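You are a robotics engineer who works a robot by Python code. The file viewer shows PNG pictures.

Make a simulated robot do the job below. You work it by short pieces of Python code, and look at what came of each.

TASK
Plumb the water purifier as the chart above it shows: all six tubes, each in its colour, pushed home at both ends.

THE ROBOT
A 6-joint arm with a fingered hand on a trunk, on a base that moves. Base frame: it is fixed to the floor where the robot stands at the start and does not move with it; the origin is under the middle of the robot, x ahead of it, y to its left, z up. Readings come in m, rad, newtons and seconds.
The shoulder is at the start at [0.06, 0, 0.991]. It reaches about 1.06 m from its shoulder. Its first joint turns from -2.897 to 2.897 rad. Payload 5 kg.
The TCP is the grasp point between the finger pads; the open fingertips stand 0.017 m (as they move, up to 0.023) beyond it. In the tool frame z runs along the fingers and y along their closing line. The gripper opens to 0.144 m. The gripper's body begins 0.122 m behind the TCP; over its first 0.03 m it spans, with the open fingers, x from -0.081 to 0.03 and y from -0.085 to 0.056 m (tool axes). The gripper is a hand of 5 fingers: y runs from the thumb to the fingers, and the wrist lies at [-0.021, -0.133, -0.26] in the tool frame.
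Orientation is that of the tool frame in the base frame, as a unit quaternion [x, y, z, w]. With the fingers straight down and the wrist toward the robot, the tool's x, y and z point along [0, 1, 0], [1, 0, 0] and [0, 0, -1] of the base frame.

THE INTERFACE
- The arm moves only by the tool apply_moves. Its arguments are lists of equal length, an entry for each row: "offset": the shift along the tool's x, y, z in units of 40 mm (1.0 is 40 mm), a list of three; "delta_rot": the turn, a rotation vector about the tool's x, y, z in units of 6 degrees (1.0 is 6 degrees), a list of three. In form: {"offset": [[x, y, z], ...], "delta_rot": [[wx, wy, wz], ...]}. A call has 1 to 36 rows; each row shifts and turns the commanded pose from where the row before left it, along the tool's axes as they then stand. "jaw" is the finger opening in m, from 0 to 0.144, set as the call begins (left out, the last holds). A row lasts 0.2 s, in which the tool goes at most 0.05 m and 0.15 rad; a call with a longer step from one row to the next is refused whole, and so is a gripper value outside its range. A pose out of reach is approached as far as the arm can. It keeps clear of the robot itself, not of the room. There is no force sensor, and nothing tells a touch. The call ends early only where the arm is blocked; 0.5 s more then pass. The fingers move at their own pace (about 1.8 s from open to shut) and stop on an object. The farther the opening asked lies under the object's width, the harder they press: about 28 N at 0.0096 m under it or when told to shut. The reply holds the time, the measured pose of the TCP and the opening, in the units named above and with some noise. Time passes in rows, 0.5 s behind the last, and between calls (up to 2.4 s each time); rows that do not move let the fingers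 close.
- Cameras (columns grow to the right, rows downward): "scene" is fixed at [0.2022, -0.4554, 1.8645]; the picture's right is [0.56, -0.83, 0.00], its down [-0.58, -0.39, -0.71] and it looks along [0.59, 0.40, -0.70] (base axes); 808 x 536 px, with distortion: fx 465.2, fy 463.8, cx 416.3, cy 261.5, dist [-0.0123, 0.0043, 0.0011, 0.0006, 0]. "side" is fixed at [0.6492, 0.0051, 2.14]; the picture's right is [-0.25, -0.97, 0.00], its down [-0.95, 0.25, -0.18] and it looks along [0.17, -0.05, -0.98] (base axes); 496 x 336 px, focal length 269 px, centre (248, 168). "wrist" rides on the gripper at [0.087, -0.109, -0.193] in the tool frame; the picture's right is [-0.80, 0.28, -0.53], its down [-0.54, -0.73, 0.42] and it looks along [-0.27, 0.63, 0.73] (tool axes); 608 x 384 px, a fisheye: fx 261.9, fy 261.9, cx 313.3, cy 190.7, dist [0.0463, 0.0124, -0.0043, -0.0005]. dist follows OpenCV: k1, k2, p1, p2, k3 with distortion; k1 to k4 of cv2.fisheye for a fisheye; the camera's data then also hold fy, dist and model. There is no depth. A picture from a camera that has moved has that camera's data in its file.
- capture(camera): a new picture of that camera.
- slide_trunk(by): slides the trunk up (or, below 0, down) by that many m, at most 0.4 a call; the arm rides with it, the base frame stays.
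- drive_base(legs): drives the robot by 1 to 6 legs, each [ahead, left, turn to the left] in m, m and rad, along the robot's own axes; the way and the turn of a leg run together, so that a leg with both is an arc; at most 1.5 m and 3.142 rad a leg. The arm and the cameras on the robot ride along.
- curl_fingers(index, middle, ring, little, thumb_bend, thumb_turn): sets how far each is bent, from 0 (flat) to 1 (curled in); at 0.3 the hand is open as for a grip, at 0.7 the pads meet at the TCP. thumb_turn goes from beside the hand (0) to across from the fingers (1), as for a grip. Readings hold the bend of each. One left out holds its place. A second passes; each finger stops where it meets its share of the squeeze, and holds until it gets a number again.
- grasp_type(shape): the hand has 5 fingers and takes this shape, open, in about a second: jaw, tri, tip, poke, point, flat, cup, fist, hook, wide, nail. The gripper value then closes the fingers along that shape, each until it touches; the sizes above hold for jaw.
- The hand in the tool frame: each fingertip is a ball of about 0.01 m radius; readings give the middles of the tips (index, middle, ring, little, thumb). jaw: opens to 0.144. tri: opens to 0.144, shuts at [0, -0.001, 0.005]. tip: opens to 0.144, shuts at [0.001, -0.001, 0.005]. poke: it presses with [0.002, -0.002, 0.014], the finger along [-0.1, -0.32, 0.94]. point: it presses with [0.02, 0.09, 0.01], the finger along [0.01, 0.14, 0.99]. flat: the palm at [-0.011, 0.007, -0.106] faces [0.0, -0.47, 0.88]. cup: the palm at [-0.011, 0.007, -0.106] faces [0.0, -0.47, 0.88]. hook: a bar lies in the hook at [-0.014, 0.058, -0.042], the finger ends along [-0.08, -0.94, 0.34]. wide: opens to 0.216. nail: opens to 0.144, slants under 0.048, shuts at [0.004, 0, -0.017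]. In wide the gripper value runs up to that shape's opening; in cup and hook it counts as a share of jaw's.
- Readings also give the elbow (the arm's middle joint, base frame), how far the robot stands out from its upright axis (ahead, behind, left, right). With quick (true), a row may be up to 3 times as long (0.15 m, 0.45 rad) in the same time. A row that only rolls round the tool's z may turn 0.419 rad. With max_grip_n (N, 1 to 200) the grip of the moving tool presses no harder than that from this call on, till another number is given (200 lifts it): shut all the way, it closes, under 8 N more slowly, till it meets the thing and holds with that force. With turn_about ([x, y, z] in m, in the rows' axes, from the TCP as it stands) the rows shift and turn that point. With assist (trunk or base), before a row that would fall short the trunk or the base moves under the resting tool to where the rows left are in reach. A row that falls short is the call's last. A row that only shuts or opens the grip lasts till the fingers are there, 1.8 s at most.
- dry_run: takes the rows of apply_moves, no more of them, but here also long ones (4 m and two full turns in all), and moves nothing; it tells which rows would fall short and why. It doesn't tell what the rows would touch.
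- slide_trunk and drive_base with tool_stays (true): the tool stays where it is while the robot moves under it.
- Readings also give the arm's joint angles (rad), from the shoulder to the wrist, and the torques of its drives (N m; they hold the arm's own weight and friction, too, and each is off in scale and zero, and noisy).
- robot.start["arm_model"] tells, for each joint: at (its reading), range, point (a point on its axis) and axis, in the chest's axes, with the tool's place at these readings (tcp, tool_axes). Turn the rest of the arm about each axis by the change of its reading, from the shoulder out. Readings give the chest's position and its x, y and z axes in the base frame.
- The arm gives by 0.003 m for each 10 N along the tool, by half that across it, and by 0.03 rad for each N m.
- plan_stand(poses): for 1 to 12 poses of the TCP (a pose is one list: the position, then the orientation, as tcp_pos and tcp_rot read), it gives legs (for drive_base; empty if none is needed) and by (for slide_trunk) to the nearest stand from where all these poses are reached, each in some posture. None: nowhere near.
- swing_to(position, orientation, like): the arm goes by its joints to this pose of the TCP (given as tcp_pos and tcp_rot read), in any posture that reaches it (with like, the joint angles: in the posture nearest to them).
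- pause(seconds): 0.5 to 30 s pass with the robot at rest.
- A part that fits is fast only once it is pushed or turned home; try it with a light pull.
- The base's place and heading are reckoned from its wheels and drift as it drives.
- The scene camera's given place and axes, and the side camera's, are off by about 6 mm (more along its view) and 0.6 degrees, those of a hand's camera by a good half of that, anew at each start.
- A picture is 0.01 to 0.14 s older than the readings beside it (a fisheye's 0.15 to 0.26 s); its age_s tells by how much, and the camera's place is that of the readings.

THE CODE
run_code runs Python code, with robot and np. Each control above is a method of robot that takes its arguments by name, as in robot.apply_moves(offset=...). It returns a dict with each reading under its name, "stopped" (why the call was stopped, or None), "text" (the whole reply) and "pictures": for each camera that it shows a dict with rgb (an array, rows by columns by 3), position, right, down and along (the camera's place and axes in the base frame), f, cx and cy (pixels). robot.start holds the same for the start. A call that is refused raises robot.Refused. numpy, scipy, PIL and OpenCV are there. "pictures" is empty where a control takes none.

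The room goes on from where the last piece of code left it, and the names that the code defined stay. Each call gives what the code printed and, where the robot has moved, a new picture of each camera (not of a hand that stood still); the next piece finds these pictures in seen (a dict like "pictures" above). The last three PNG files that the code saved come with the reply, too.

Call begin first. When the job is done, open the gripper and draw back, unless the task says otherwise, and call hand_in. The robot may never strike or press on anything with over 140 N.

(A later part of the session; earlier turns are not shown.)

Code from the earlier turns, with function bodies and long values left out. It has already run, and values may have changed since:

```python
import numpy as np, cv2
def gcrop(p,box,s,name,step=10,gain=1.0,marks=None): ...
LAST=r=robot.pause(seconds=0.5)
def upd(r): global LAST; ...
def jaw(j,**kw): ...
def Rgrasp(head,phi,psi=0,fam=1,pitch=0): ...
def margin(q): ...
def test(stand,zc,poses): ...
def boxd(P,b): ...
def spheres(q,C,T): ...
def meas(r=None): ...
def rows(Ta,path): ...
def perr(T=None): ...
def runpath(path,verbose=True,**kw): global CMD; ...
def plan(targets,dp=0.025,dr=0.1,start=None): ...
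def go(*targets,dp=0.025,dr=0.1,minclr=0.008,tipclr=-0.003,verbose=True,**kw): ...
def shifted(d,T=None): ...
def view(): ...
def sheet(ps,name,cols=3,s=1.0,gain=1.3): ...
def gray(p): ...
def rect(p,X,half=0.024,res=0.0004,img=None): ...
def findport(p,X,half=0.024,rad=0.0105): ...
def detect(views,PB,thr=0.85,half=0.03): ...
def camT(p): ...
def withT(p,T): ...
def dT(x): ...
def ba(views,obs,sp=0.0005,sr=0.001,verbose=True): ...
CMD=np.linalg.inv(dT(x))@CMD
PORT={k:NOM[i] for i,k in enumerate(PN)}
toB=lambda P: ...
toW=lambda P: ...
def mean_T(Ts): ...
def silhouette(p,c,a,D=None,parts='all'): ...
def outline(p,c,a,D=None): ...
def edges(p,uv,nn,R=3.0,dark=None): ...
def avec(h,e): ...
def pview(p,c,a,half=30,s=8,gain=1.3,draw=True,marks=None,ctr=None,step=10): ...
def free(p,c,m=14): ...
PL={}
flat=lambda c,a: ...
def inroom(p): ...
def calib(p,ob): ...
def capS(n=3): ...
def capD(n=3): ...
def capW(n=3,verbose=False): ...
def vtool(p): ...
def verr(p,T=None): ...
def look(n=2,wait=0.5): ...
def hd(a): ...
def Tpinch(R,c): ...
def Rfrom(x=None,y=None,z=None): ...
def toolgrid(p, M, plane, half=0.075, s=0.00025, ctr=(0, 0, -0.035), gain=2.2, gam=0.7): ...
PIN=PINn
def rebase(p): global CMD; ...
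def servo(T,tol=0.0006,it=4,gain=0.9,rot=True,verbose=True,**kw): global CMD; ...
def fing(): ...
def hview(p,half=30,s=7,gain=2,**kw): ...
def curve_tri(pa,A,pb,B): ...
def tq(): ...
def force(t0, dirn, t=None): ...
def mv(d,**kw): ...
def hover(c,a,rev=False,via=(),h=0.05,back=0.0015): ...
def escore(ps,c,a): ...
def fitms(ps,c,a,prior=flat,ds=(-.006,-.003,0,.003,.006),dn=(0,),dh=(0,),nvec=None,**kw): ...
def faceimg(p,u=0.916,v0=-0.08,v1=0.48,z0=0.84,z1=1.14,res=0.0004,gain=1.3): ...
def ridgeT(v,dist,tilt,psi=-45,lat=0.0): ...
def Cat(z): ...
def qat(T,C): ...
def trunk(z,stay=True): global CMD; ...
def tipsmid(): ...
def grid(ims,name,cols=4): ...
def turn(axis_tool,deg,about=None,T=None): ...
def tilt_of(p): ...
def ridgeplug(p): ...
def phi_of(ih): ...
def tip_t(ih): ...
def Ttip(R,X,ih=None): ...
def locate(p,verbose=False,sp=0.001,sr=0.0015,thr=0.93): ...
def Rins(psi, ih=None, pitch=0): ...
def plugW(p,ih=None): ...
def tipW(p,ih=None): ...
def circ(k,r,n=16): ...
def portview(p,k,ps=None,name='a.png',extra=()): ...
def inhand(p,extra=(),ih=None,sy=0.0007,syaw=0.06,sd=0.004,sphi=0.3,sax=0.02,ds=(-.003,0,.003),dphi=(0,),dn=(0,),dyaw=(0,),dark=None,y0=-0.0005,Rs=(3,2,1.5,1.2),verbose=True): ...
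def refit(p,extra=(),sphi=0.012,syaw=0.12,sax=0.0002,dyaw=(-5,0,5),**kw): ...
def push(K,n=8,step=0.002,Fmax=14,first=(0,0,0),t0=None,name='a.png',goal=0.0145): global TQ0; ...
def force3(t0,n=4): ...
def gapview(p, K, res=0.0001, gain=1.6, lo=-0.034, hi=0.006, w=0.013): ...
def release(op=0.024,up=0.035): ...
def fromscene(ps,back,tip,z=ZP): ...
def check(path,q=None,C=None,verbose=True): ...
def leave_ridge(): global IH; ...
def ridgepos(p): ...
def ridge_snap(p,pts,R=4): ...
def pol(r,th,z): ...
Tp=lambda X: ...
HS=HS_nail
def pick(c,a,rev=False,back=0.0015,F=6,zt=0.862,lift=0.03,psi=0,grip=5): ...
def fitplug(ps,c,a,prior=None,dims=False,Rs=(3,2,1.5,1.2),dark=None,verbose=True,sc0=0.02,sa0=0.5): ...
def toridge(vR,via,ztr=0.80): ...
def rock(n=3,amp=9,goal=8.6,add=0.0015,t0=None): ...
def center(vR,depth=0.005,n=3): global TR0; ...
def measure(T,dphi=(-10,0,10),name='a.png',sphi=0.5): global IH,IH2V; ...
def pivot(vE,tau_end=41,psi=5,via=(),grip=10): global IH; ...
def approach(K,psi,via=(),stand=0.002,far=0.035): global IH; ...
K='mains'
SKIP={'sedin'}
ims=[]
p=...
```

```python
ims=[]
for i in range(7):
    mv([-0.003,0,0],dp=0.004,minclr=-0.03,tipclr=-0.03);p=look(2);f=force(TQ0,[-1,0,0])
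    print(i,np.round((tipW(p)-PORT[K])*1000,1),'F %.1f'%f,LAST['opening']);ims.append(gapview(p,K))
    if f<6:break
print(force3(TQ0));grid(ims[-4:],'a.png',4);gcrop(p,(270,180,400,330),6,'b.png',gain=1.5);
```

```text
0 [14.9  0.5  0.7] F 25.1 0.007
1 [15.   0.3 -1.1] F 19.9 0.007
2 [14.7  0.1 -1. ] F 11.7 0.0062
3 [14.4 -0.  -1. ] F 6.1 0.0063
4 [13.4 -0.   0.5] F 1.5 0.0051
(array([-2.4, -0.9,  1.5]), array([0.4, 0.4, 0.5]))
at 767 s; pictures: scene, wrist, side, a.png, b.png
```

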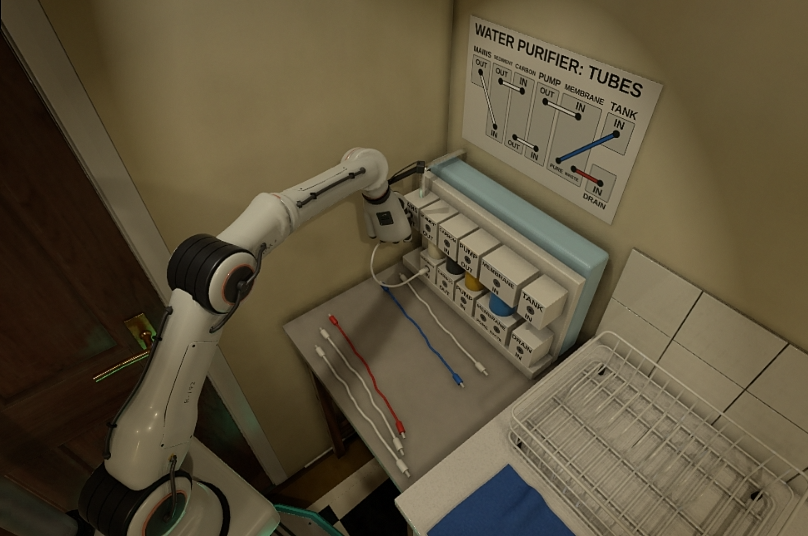

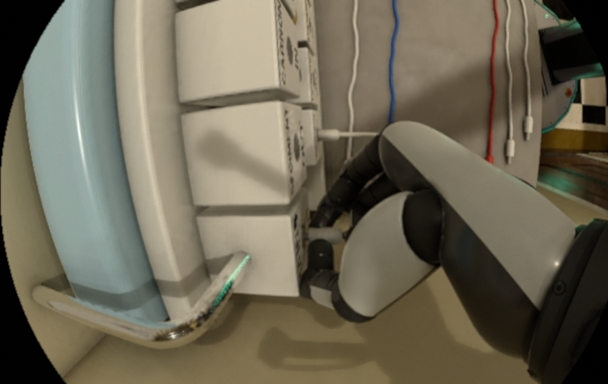

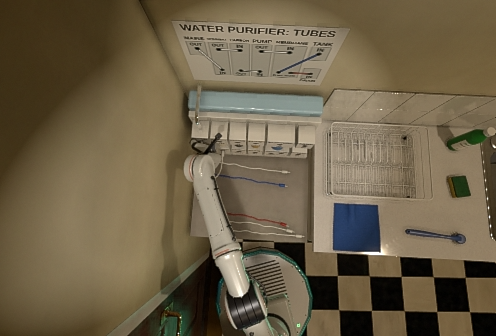

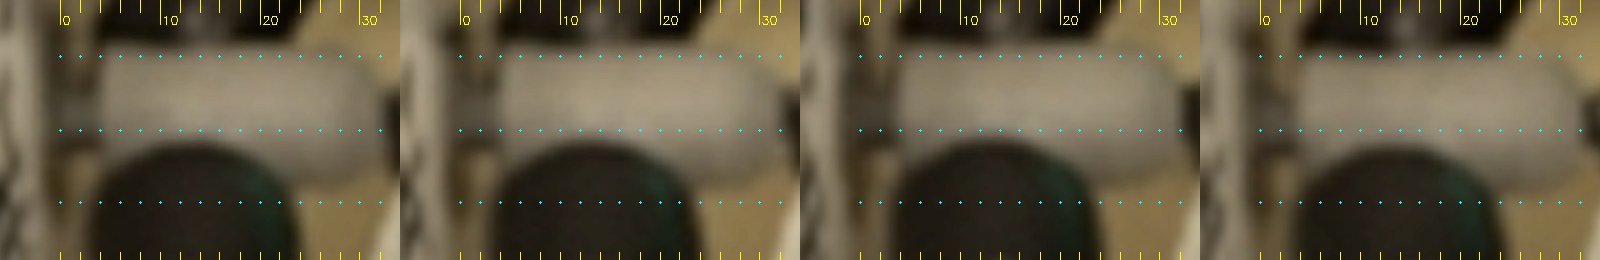

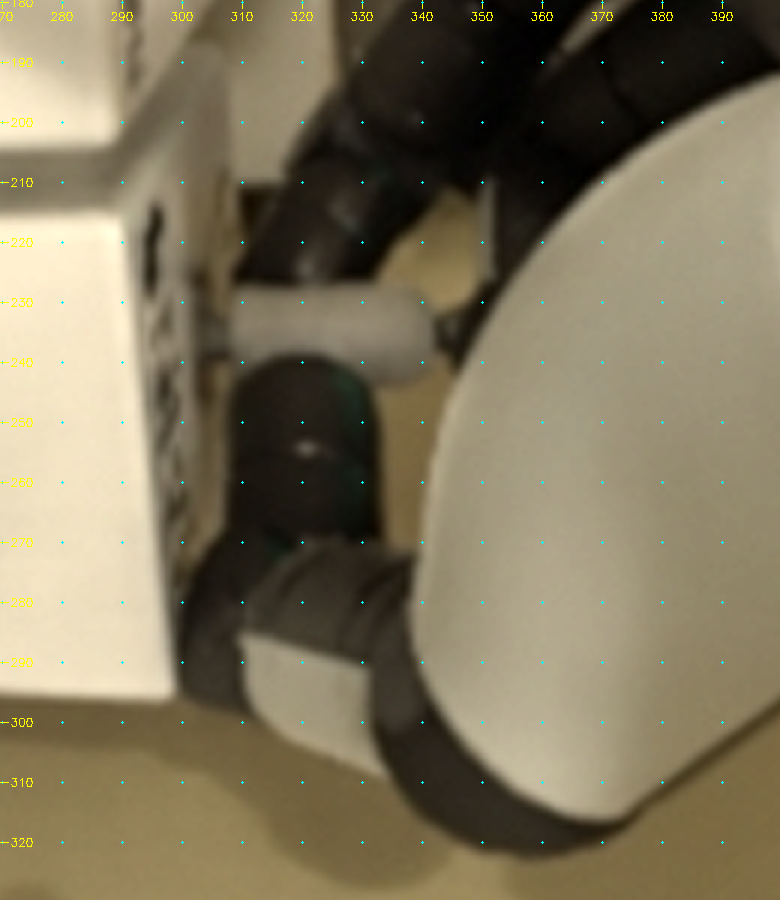

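```python
def mkIH(phi,yaw,ahead,depth=0.0,y=0.0):
    f,w=np.radians(phi),np.radians(yaw);a=np.array([np.cos(f)*np.cos(w),np.sin(w),np.sin(f)*np.cos(w)]);n=np.array([-np.sin(f),0,np.cos(f)])
    return (PIN+ahead*a+depth*n+[0,y,0],a)
M=vtool(p);print('now: pinch',np.round((M@np.r_[PIN,1])[:3]-PORT[K],4), 'axis in tool',np.round(M[:3,:3].T@[1,0,0],3))
for yaw in (-13,-8,-4,0):
  for psi in (58,64):
    ih=mkIH(41,yaw,0.003,-0.001,0.0005);T=Ttip(Rins(psi,ih),PORT[K]+[0.010,0,0],ih);print(yaw,psi,np.round((T@np.r_[PIN,1])[:3]-PORT[K],4),end=' ');check(plan([T,shifted([0.006,0,0],T)]))
```

```text
now: pinch [-0.0114  0.0022  0.0001] axis in tool [ 0.736 -0.217  0.641]
-13 58 [-0.0198  0.0011 -0.0001] {'err': np.float64(0.0), 'margin': np.float64(0.6), 'maxdq': np.float64(0.03), 'minq6': np.float64(1.07), 'q': array([-0.11,  0.71,  1.1 , -0.33,  1.09,  2.4 ]), 'tips': (0.0001, 'ttip', 'pur', 1), 'body': (0.0024, 'tIP', 'pur', 1)}
tether 0.17
-13 64 [-0.0198  0.0011 -0.    ] {'err': np.float64(0.0), 'margin': np.float64(0.62), 'maxdq': np.float64(0.08), 'minq6': np.float64(0.98), 'q': array([-0.08,  0.68,  1.16, -0.17,  1.  ,  2.35]), 'tips': (0.0001, 'ttip', 'pur', 2), 'body': (0.004, 'tIP', 'pur', 2)}
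tether 0.171
-8 58 [-0.0198  0.0011 -0.0001] {'err': np.float64(0.0), 'margin': np.float64(0.59), 'maxdq': np.float64(0.03), 'minq6': np.float64(0.92), 'q': array([-0.11,  0.66,  1.2 , -0.3 ,  0.93,  2.4 ]), 'tips': (0.002, 'ttip', 'pur', 1), 'body': (0.0062, 'tIP', 'pur', 1)}
tether 0.169
-8 64 [-0.0198  0.0011  0.    ] {'err': np.float64(0.0), 'margin': np.float64(0.62), 'maxdq': np.float64(0.12), 'minq6': np.float64(0.84), 'q': array([-0.08,  0.63,  1.26, -0.12,  0.85,  2.34]), 'tips': (0.002, 'ttip', 'pur', 2), 'body': (0.0068, 'tIP', 'pur', 0)}
tether 0.17
-4 58 [-0.0199  0.0011 -0.0001] {'err': np.float64(0.0), 'margin': np.float64(0.59), 'maxdq': np.float64(0.13), 'minq6': np.float64(0.81), 'q': array([-0.11,  0.63,  1.28, -0.27,  0.82,  2.4 ]), 'tips': (0.0036, 'ttip', 'pur', 2), 'body': (0.0077, 'tIP', 'pur', 0)}
tether 0.169
-4 64 [-0.0199  0.0011  0.    ] {'err': np.float64(0.0), 'margin': np.float64(0.62), 'maxdq': np.float64(0.17), 'minq6': np.float64(0.72), 'q': array([-0.08,  0.61,  1.33, -0.09,  0.73,  2.32]), 'tips': (0.0036, 'ttip', 'pur', 2), 'body': (0.0084, 'tIP', 'pur', 0)}
tether 0.17
0 58 [-0.0199  0.0011 -0.0001] {'err': np.float64(0.0), 'margin': np.float64(0.59), 'maxdq': np.float64(0.13), 'minq6': np.float64(0.69), 'q': array([-0.11,  0.6 ,  1.35, -0.24,  0.7 ,  2.39]), 'tips': (0.0026, 'ttip', 'pur', 0), 'body': (0.0065, 'tIP', 'pur', 0)}
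tether 0.169
0 64 [-0.0199  0.0011  0.    ] {'err': np.float64(0.0), 'margin': np.float64(0.61), 'maxdq': np.float64(0.16), 'minq6': np.float64(0.61), 'q': array([-0.08,  0.58,  1.39, -0.04,  0.62,  2.29]), 'tips': (0.0026, 'ttip', 'pur', 0), 'body': (0.0066, 'iDIP', 'pur', 3)}
tether 0.17
at 767 s; pictures: none, as the robot has not moved
```

```python
jaw(0.022,max_grip_n=10);p=look(2,1.0);rebase(p);im0=gapview(p,K);print(fing())
IH=mkIH(41,-7,0.002,-0.001,0.0005);T=Ttip(Rins(58),PORT[K]+[0.010,0,0])
go(T,dp=0.004,dr=0.03,minclr=-0.01,tipclr=-0.01,verbose=False);p=servo(T,it=2,minclr=-0.01,tipclr=-0.01);p=capW(3)
grid([im0,gapview(p,K)],'a.png');gcrop(p,(270,180,400,330),5,'b.png',gain=1.5);
```

```text
open 0.0233 idx [0.0031, 0.0218, -0.0154] th [0.0024, -0.0236, -0.0186] tq [2.55, -35.1, -0.81, -20.04, -0.72, -4.12, 0.28]
servo 2 left mm [0.1 0.7 1.3] deg [ 0.19  0.01 -0.32] ports 2
at 773 s; pictures: scene, wrist, side, a.png, b.png
```

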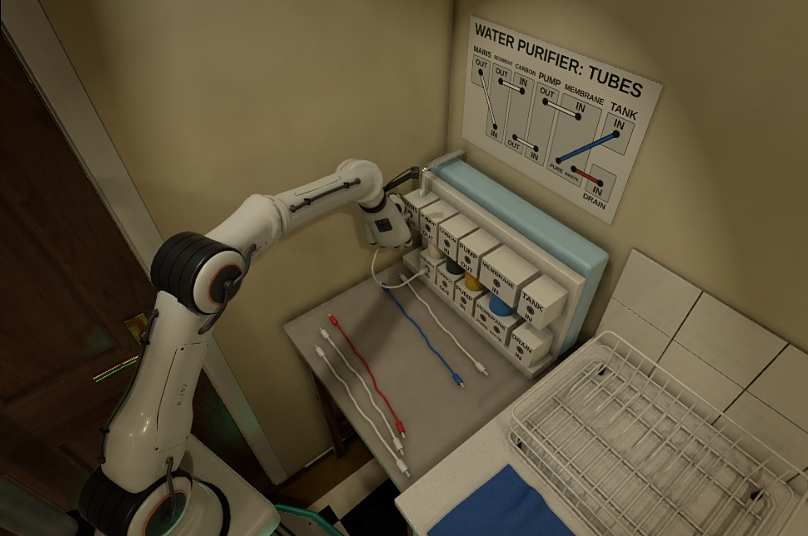

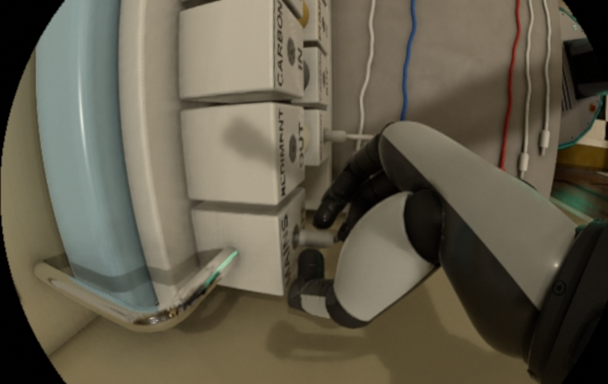

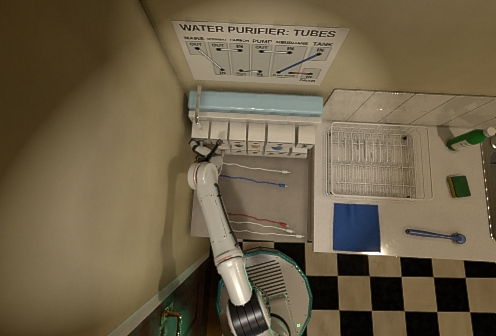

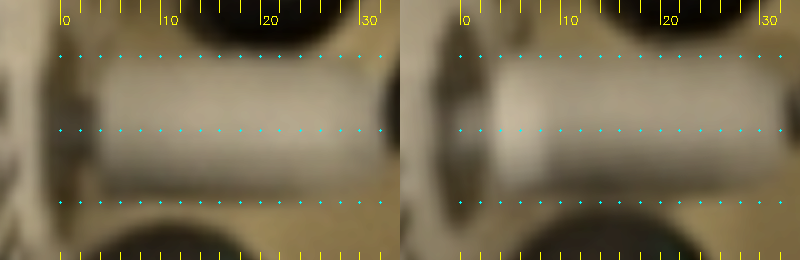

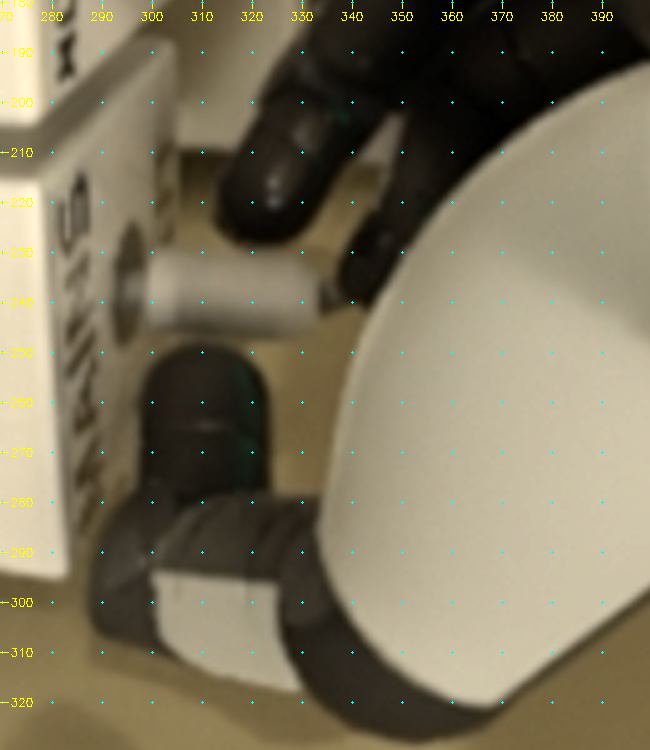

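```python
def push2(K,n=6,step=0.002,Fmax=31,t0=None,first=(0,0,0)):
    global TQ0
    if t0 is None: TQ0=tq()
    ims=[];d=np.array(first,float)
    for i in range(n):
        mv(d+[step,0,0],dp=0.004,minclr=-0.03,tipclr=-0.03);d=d*0;p=look(2);f=force(TQ0,[-1,0,0])
        print(i,np.round((tipW(p)-PORT[K])*1000,1),'F %.1f'%f,'open',LAST['opening'],'x',LAST['fingertips'][0][0],LAST['fingertips'][4][0]);ims.append(gapview(p,K))
        if f>Fmax:break
    grid(ims[-8:],'a.png',4);return p
TQ0=tq();jaw(0.0,max_grip_n=25);p=look(2,1.2);print(fing(),force3(TQ0,2));grid([gapview(p,K)],'b.png')
p=push2(K,n=5,t0=1)
```

```text
open 0.0062 idx [0.0097, 0.0117, -0.0144] th [0.0023, -0.0151, -0.0185] tq [-2.5, -33.26, -1.51, -17.08, 0.09, -1.51, -0.22] (array([ 0.7, -2.3, -1. ]), array([0.5, 0.4, 0.5]))
0 [10.6 -1.  -1.4] F 3.6 open 0.0062 x 0.0097 0.0023
1 [11.5 -1.  -2.1] F 9.6 open 0.007 x 0.0095 0.0011
2 [11.8 -0.8 -2.2] F 11.1 open 0.007 x 0.0095 0.0011
3 [12.5 -0.5 -1.5] F 16.4 open 0.0077 x 0.0095 0.0011
4 [13.4 -1.  -1.4] F 17.7 open 0.0078 x 0.0095 0.0005
at 782 s; pictures: scene, wrist, side, b.png, a.png
```

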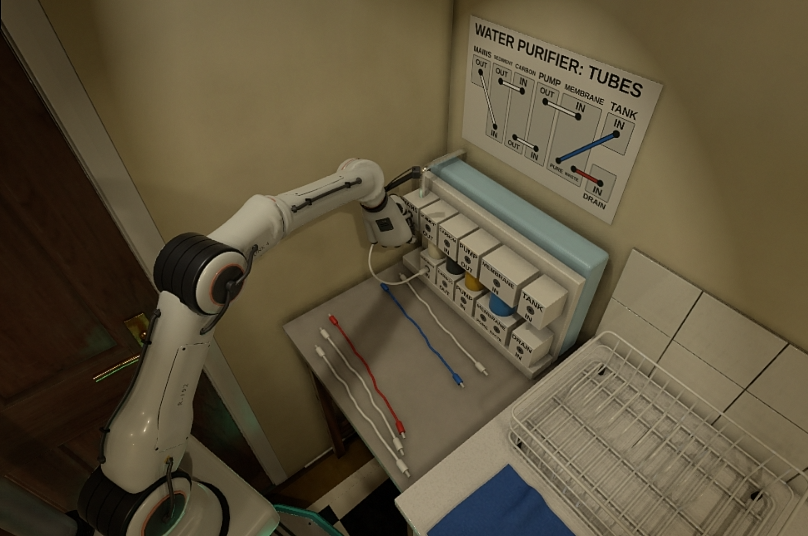

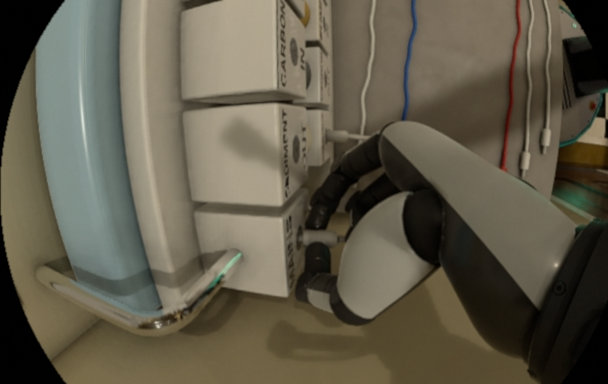

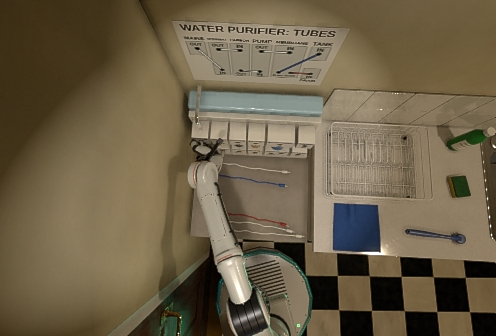

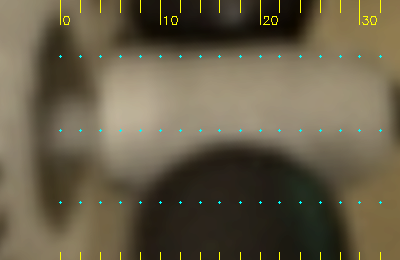

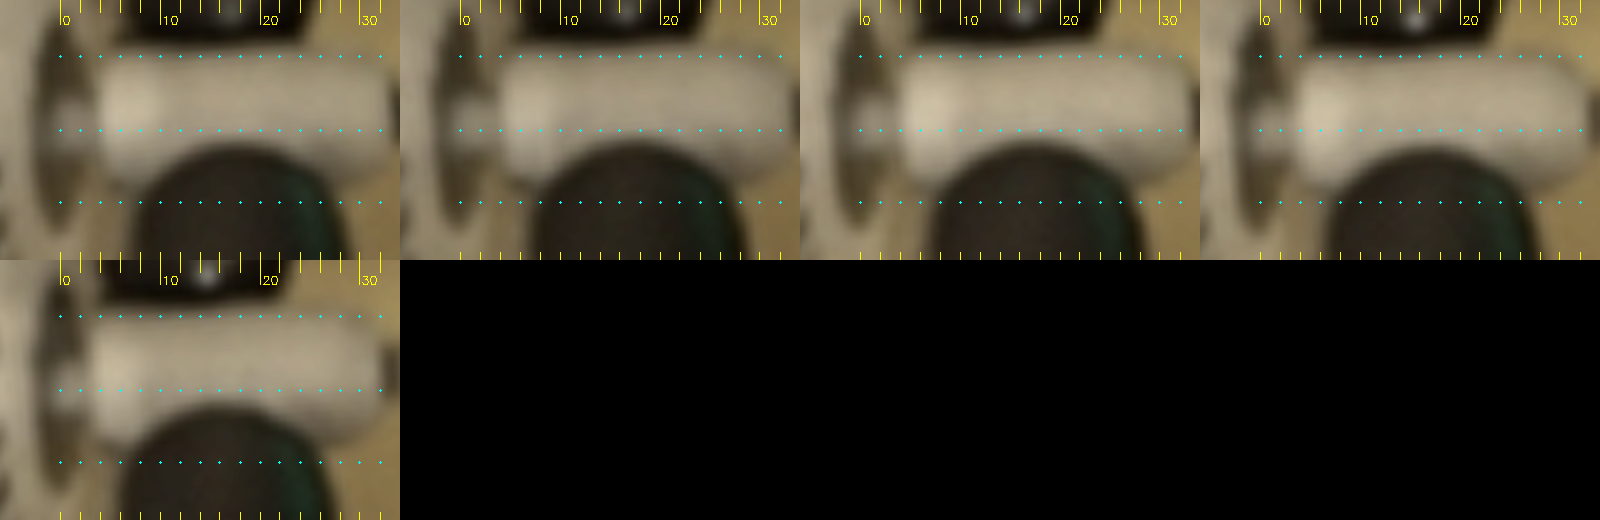

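```python
print(force3(TQ0,2));p=push2(K,n=5,t0=1,Fmax=30,first=(0,0.0005,0.0005));print(force3(TQ0,3))
```

```text
(array([-16.4,  -4.3,  -1.8]), array([0.5, 0.4, 0.5]))
0 [15.3 -1.  -1.5] F 18.2 open 0.0078 x 0.0095 0.0005
1 [15.7 -1.  -2. ] F 24.7 open 0.0083 x 0.0089 -0.0003
2 [15.9 -0.9 -2.2] F 28.4 open 0.0083 x 0.0089 -0.0003
3 [16.1 -0.8 -2.2] F 32.5 open 0.0091 x 0.0089 -0.0003
(array([-29.7,  -3.4,  -2.9]), array([0.5, 0.4, 0.5]))
at 788 s; pictures: scene, wrist, side, a.png
```

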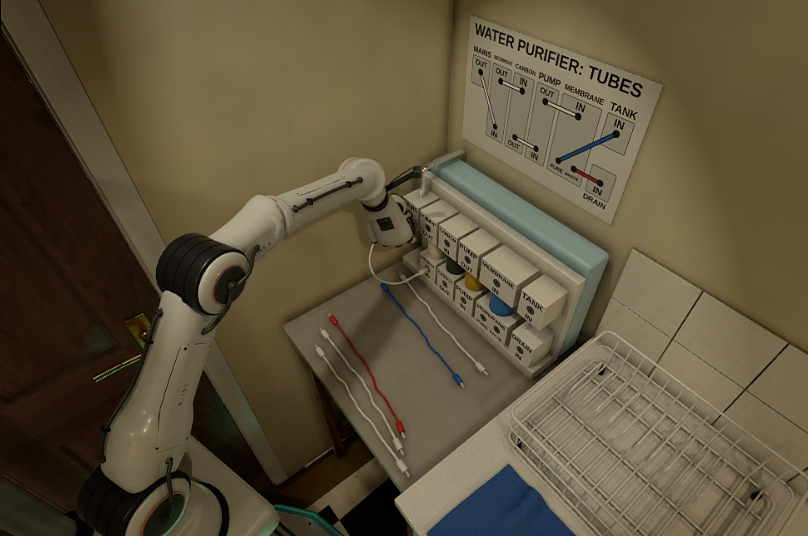

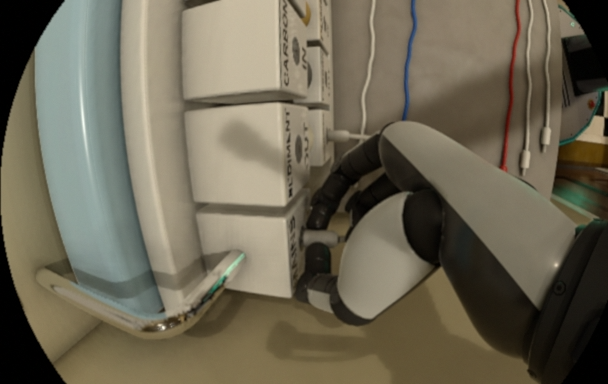

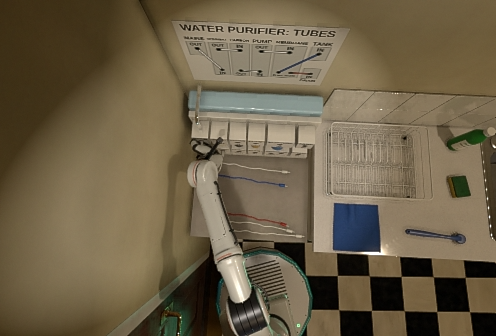

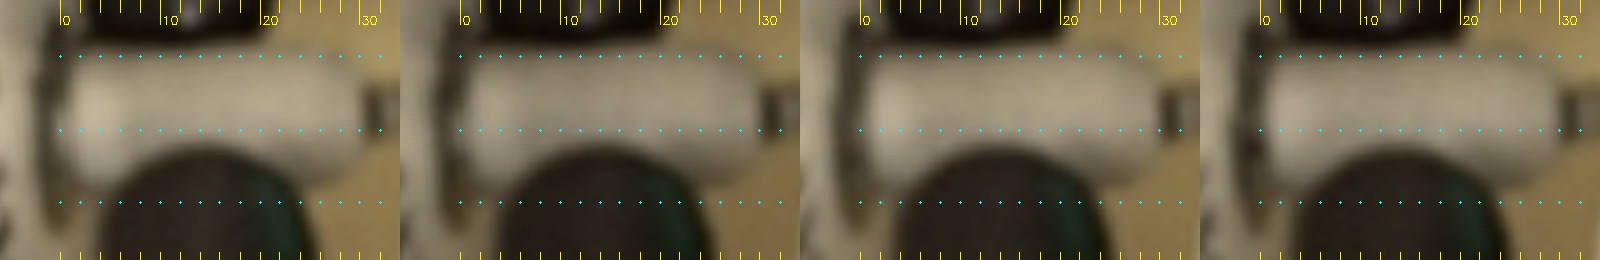

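```python
def relax(K,lim=3,step=0.003,n=9):
    for i in range(n):
        mv([-step,0,0],dp=0.004,minclr=-0.03,tipclr=-0.03);p=look(1);f=force(TQ0,[-1,0,0]);print('%.1f'%f,end=' ')
        if f<lim+3:break
    print();return p
p=relax(K);jaw(0.022,max_grip_n=10);p=look(3,1.0);rebase(p);im0=gapview(p,K);print(fing())
IH=mkIH(41,-7,0.0055,-0.001,0.0005);T=Ttip(Rins(58),PORT[K]+[0.0135,0,0])
go(T,dp=0.004,dr=0.03,minclr=-0.01,tipclr=-0.01,verbose=False);p=servo(T,it=2,minclr=-0.01,tipclr=-0.01);p=capW(3);im1=gapview(p,K)
TQ0=tq();jaw(0.0,max_grip_n=25);p=look(2,1.2);print(fing(),force3(TQ0,2));grid([im0,im1,gapview(p,K)],'b.png')
p=push2(K,n=9,t0=1,Fmax=28);print(force3(TQ0,3))
```

```text
27.2 19.9 12.9 6.1 0.8 
open 0.0232 idx [0.0037, 0.0228, -0.0165] th [0.002, -0.0218, -0.0185] tq [0.43, -32.49, -0.71, -15.78, -0.25, -1.52, -0.06]
servo 0 left mm [-0.2  0.7 -0.1] deg [ 0.23  0.07 -0.28] ports 2
open 0.0077 idx [0.0041, 0.0129, -0.0156] th [0.003, -0.0165, -0.0187] tq [-0.54, -33.74, -1.29, -16.81, -0.19, -1.35, -0.07] (array([ 0.8,  0.5, -0.9]), array([0.5, 0.4, 0.5]))
0 [14.6 -0.6 -0.9] F 3.1 open 0.0077 x 0.0041 0.003
1 [15.  -0.9 -0.6] F 7.8 open 0.0076 x 0.0041 0.0014
2 [16.3 -0.7 -0.3] F 11.9 open 0.0081 x 0.0041 0.0014
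3 [17.8 -0.9 -0.5] F 13.0 open 0.0081 x 0.0041 0.0014
4 [18.5 -0.9 -0.5] F 17.2 open 0.0083 x 0.0041 0.0024
5 [18.9 -0.7 -0.1] F 18.0 open 0.0089 x 0.0041 0.0009
6 [20.3 -0.8 -0. ] F 20.8 open 0.0094 x 0.0045 -0.0007
7 [21.3 -0.8  0.2] F 22.9 open 0.0098 x 0.0045 -0.0007
8 [21.6 -0.7  0.3] F 27.7 open 0.0099 x 0.0045 -0.001
(array([-27.2,  -1.1,  -0.4]), array([0.5, 0.4, 0.5]))
at 812 s; pictures: scene, wrist, side, b.png, a.png
```

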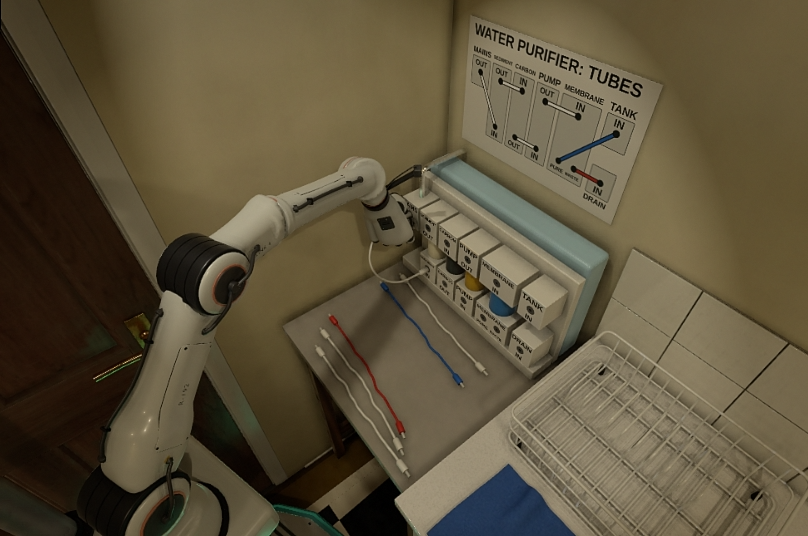

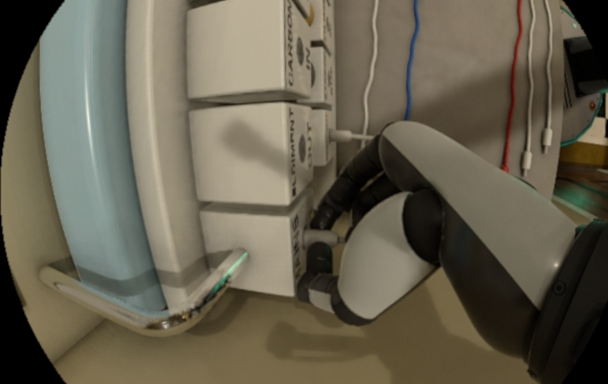

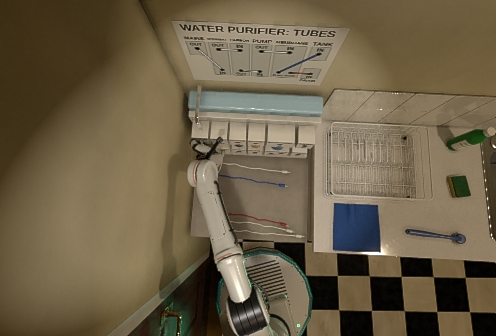

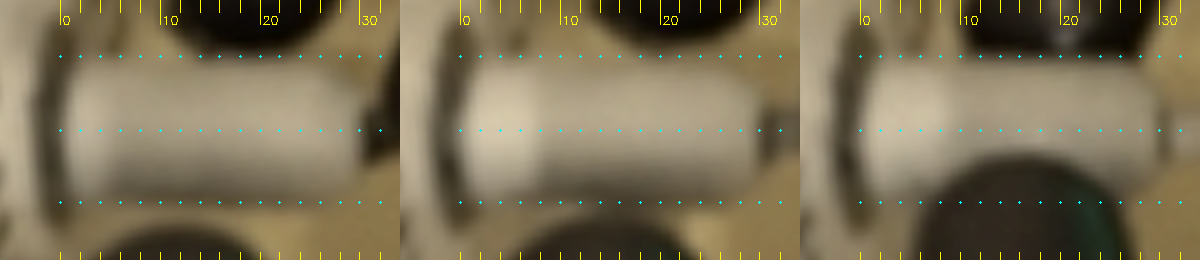

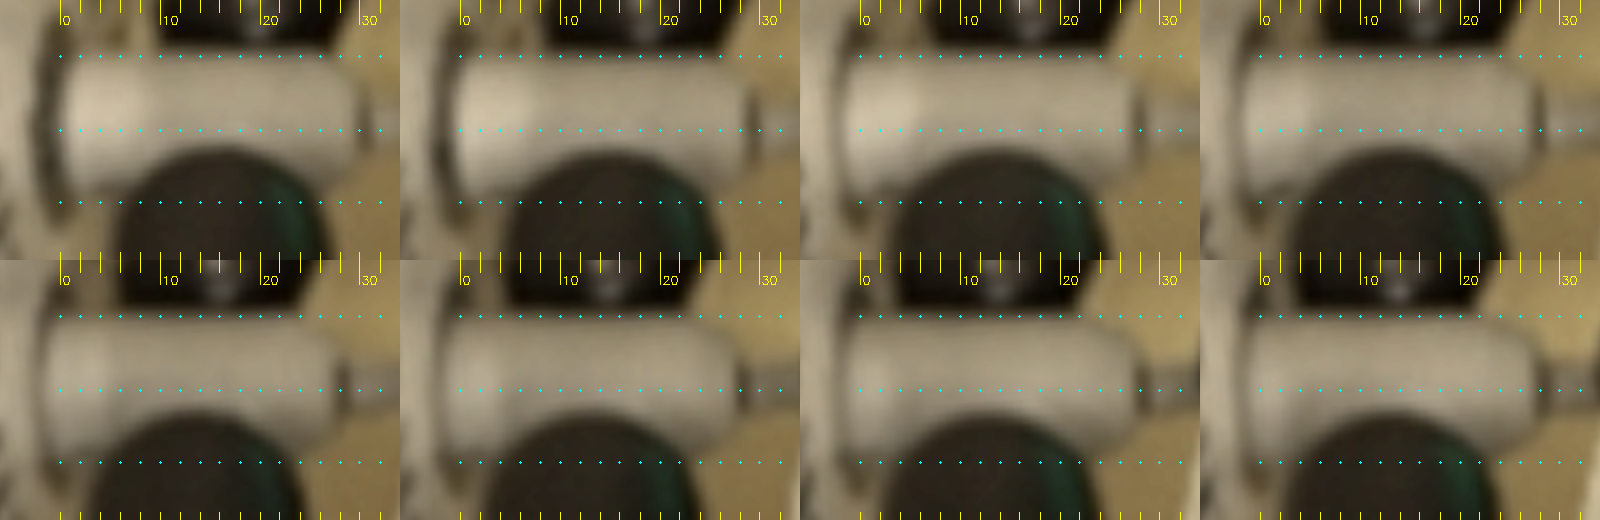

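```python
def pulltest(K,F=5):
    ims=[]
    for i in range(14):
        p=None;upd(robot.pause(seconds=0.5)) if i==0 else None
        f=force(TQ0,[-1,0,0]);st=0.003 if f>5 else 0.0015
        mv([-st,0,0],dp=0.004,minclr=-0.03,tipclr=-0.03);p=look(1);f=force(TQ0,[-1,0,0]);print('%.1f'%f,end=' ')
        if f<-F:break
    p=capW(3);print(force3(TQ0,2));im=gapview(p,K);mv([0.0025,0,0],dp=0.004,minclr=-0.03,tipclr=-0.03);return im
im=pulltest(K)
jaw(0.024,max_grip_n=10);p=look(3,1.0);rebase(p);grid([im,gapview(p,K),gapview(p,'sedin')],'a.png')
```

```text
21.4 14.0 7.1 -1.1 -4.1 -6.9 (array([7. , 1.2, 0.7]), array([0.5, 0.4, 0.5]))
at 822 s; pictures: scene, wrist, side, a.png
```

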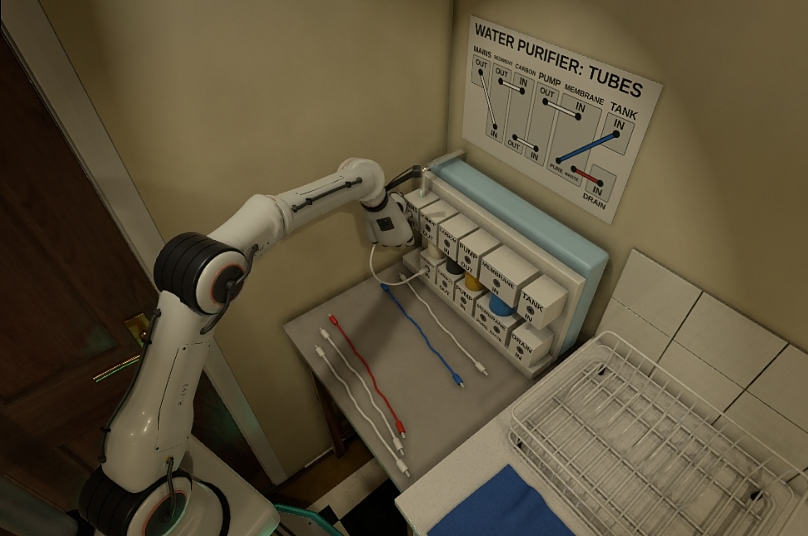

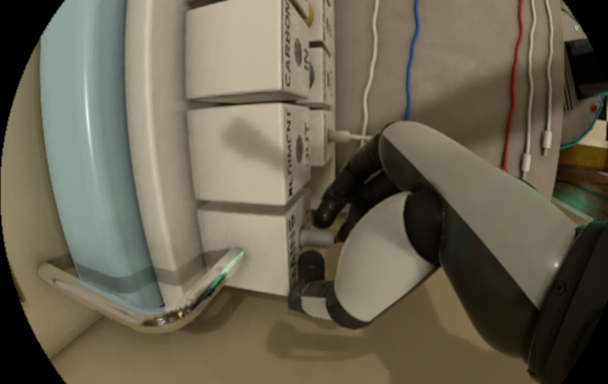

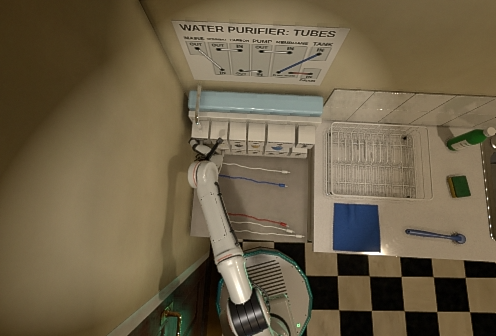

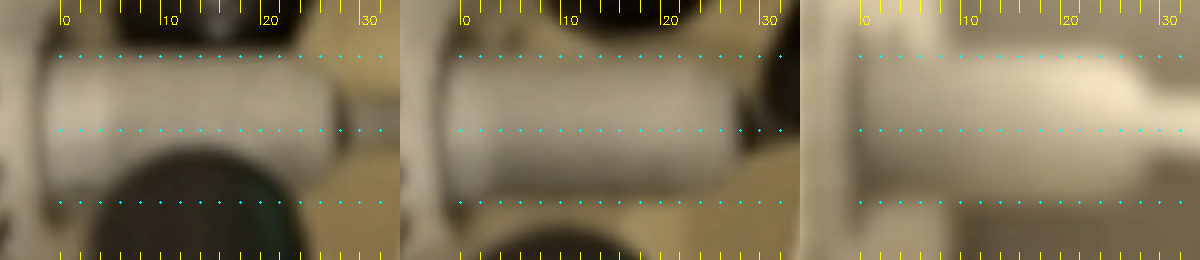

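```python
ANCH=None;SKIP.add('mains')
z=CMD[:3,2];n=np.array([0,z[1],z[2]]);n/=np.linalg.norm(n);print(n)
check(plan([shifted(-n*0.015+[-0.004,0,0]),shifted(-n*0.028+[-0.025,0,0.005]),shifted(-n*0.028+[-0.05,0,0.04])]))
mv(-n*0.015+[-0.004,0,0],dp=0.006,minclr=-0.003);mv(-n*0.013+[-0.021,0,0.005],dp=0.01,minclr=0.002);mv([-0.025,0,0.035],dp=0.015,minclr=0.002)
go(Tpinch(Rgrasp(0,35,20),[0.80,0.28,1.16]),dp=0.02,dr=0.08);p=look(3);rebase(p)
```

```text
[ 0.          0.78750197 -0.61631214]
{'err': np.float64(0.0), 'margin': np.float64(0.62), 'maxdq': np.float64(0.05), 'minq6': np.float64(0.89), 'q': array([-0.11,  0.44,  1.4 , -0.3 ,  0.94,  2.38]), 'tips': (0.0065, 'ttip', 'pur', 0), 'body': (0.0161, 'iDIP', 'pur', 0)}
at [0.8089 0.2857 1.1441] err mm/deg [ 2.   0.7 -0.8] [-0.17  0.05  0.39] open 0.0249
at 828 s; pictures: scene, wrist, side
```

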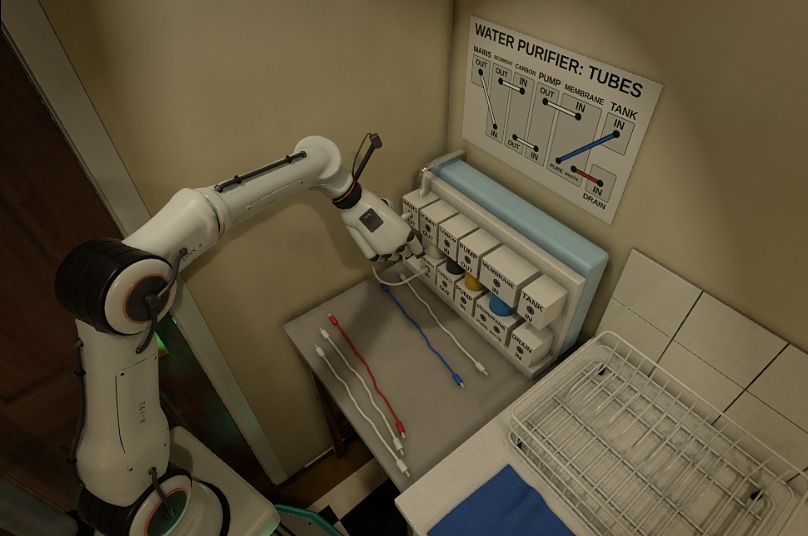

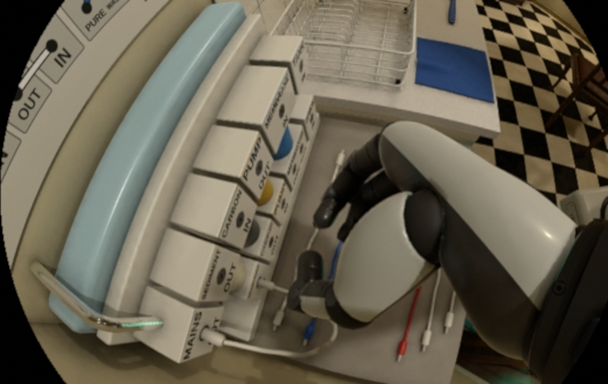

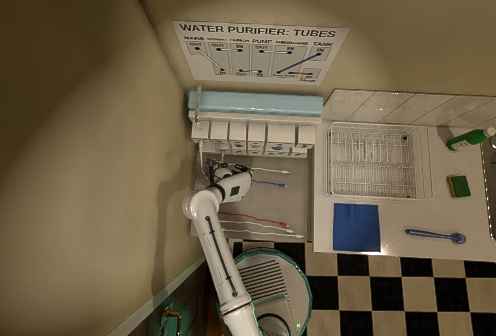

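```python
c,a=PL['w1R']
print(LAST['joint angles'],LAST['chest position'])
for rev in (True,False):
  for psi in (0,-10,10):
    Rg=Rgrasp(hd(-a if rev else a),0,psi);Tg=Tpinch(Rg,np.r_[c[:2],0.862])
    via=[Tpinch(Rgrasp(45 if rev else -45,10,0),[0.76,0.12,1.08]),shifted([-0.04,0,0.12],Tg),shifted([0,0,0.03],Tg)]
    print(rev,psi,end=' ');r=check(plan(via+[Tg]))
print(HS)
```

```text
[-0.161, 0.305, 0.0, 1.52, -0.972, 1.293, 2.197] [0.1101, 0.0425, 1.1209]
True 0 {'err': np.float64(0.0), 'margin': np.float64(0.66), 'maxdq': np.float64(0.28), 'minq6': np.float64(0.14), 'q': array([ 0.42,  0.67,  1.71,  0.12,  0.14, -0.21]), 'tips': (0.0017, 'itip', 'table', 24), 'body': (-0.0023, 'iPIP', 'pur', 24)}
True -10 {'err': np.float64(0.0), 'margin': np.float64(-0.09), 'maxdq': np.float64(1.74), 'minq6': np.float64(0.04), 'q': array([ 0.42,  0.64,  1.86,  2.95,  0.2 , -3.08]), 'tips': (-0.001, 'ttip', 'table', 24), 'body': (0.0004, 'tIP', 'table', 24)}
True 10 {'err': np.float64(0.0), 'margin': np.float64(0.68), 'maxdq': np.float64(0.2), 'minq6': np.float64(0.47), 'q': array([ 0.42,  0.73,  1.54, -0.09,  0.47, -0.17]), 'tips': (-0.0022, 'itip', 'table', 24), 'body': (-0.0079, 'iPIP', 'pur', 22)}
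False 0 {'err': np.float64(0.283), 'margin': np.float64(-0.32), 'maxdq': np.float64(0.51), 'minq6': np.float64(1.41), 'q': array([ 0.36,  1.46,  0.23, -0.79,  2.48,  2.35]), 'tips': (0.0017, 'itip', 'table', 23), 'body': (-0.0735, 'wrist', 'pur', 23)}
False -10 {'err': np.float64(0.4711), 'margin': np.float64(-0.61), 'maxdq': np.float64(0.97), 'minq6': np.float64(1.41), 'q': array([ 0.34,  1.63, -0.06, -2.19,  3.47,  0.97]), 'tips': (-0.001, 'ttip', 'table', 24), 'body': (-0.1028, 'flange', 'pur', 23)}
False 10 {'err': np.float64(0.0785), 'margin': np.float64(-0.01), 'maxdq': np.float64(0.19), 'minq6': np.float64(1.41), 'q': array([ 0.35,  1.55,  0.02, -1.03,  2.64,  2.14]), 'tips': (-0.0022, 'itip', 'table', 23), 'body': (-0.0542, 'wrist', 'pur', 23)}
[[ 0.004   0.022  -0.0165  0.0095]
 [ 0.003  -0.022  -0.0175  0.0095]
 [ 0.006   0.044  -0.024   0.01  ]
 [ 0.01    0.066  -0.055   0.011 ]
 [ 0.01    0.04   -0.1     0.015 ]
 [-0.016   0.048  -0.044   0.012 ]
 [-0.04    0.038  -0.046   0.013 ]
 [-0.063   0.024  -0.064   0.012 ]
 [-0.052  -0.012  -0.092   0.012 ]
 [ 0.     -0.053  -0.027   0.012 ]
 [ 0.     -0.062  -0.076   0.016 ]
 [ 0.005  -0.056  -0.115   0.026 ]
 [-0.022   0.005  -0.12    0.05  ]
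 [-0.02   -0.05   -0.16    0.055 ]
 [-0.021  -0.09   -0.21    0.055 ]
 [-0.021  -0.133  -0.26    0.065 ]
 [ 0.09   -0.115  -0.2     0.028 ]]
at 828 s; pictures: none, as the robot has not moved
```

```python
ps=capS(6);c,a=fitms([ps],*PL['w4L'],dh=(-5,0,5))
Rg=Rgrasp(hd(a),0);Tg=Tpinch(Rg,np.r_[c[:2],0.862])
via=[Tpinch(Rgrasp(40,15,5),[0.68,0.24,1.14]),shifted([0,-0.02,0.16],Tg)]
r=check(plan(via+[shifted([0,0,0.05],Tg),Tg]))
gcrop(ps,(300,290,440,490),5,'a.png',gain=1.5,step=20);
```

```text
fit c [554.3 330.4 857.8] head 89.6 elev -0.0 score 42.9
{'err': np.float64(0.0), 'margin': np.float64(0.14), 'maxdq': np.float64(0.2), 'minq6': np.float64(0.44), 'q': array([-0.36,  0.25,  2.42, -1.85,  0.45,  2.2 ]), 'tips': (0.0017, 'itip', 'table', 25), 'body': (0.0087, 'iDIP', 'table', 25)}
at 828 s; pictures: a.png
```

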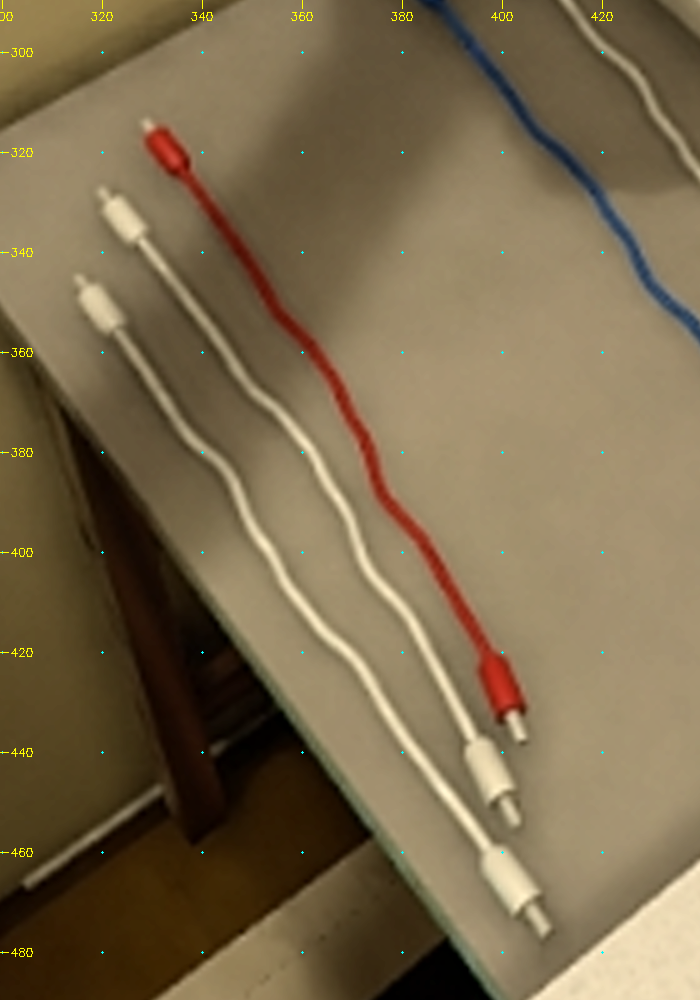

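```python
p=hover(c,a,via=via);p=capW(3);print(p['nports'],LAST['joint angles'])
c1,a1=fitms([p],c,a,dh=(-5,0,5));ps=capS(4)
grid([pview(p,c1,a1,30,7,gain=1.6)],'a.png')
```

```text
at [0.5568 0.3241 0.895 ] err mm/deg [ 2.  -1.3 -0. ] [-0.16 -0.02  0.04] open 0.0259
6 [-0.351, 0.105, 0.0, 2.421, -1.494, 0.45, 1.805]
fit c [554.8 329.  857.8] head 88.7 elev 0.0 score 36.1
at 833 s; pictures: scene, wrist, side, a.png
```

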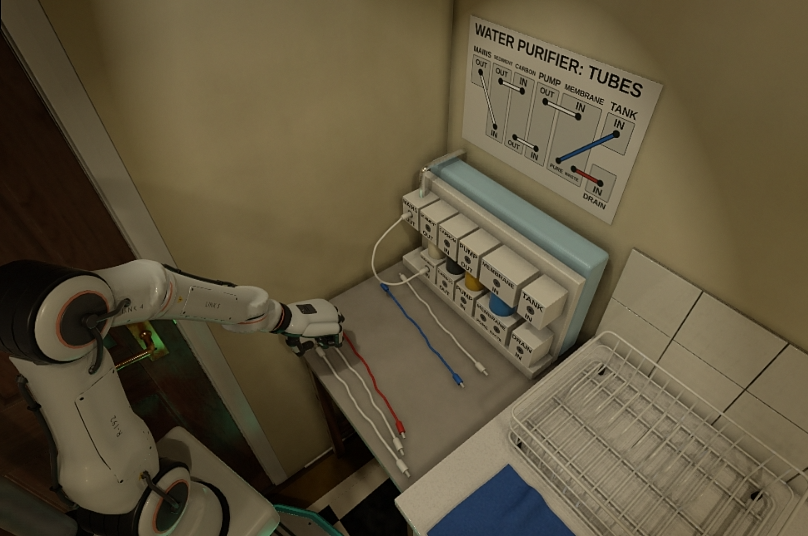

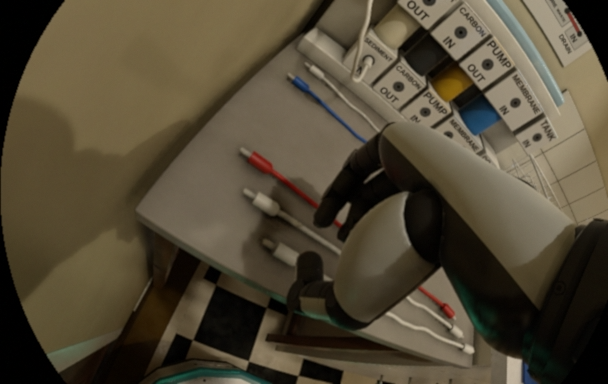

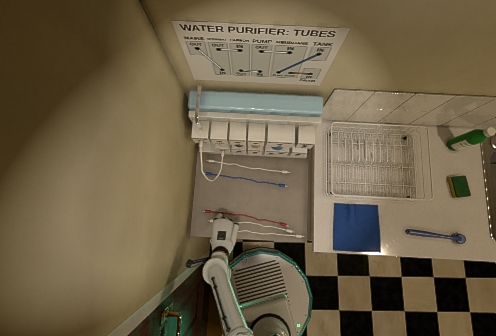

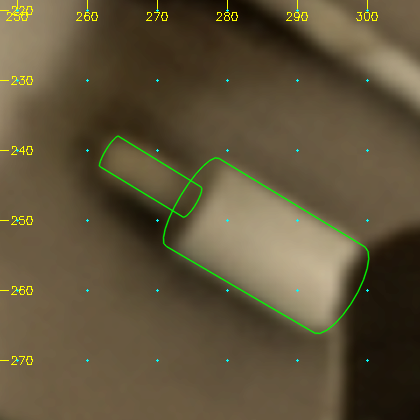

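```python
c=(c1*2+c)/3;a=a1
p=pick(c,a,back=0.003)
```

```text
servo 2 left mm [ 0.6  0.3 -0.2] deg [ 0.01  0.16 -0.29] ports 9
down 4 F 8.1 seen [1.5 0.3 0.2]
shut open 0.0091 idx [0.0054, 0.013, -0.0159] th [0.0024, -0.0166, -0.0183] tq [-0.4, -16.23, -1.37, -7.05, -0.3, 0.38, -0.06]
held? open 0.0081 idx [0.0054, 0.013, -0.0159] th [0.0024, -0.0166, -0.0183] tq [-0.42, -16.84, -1.29, -10.5, -0.63, 0.7, 0.07]
at 852 s; pictures: scene, wrist, side, a.png
```

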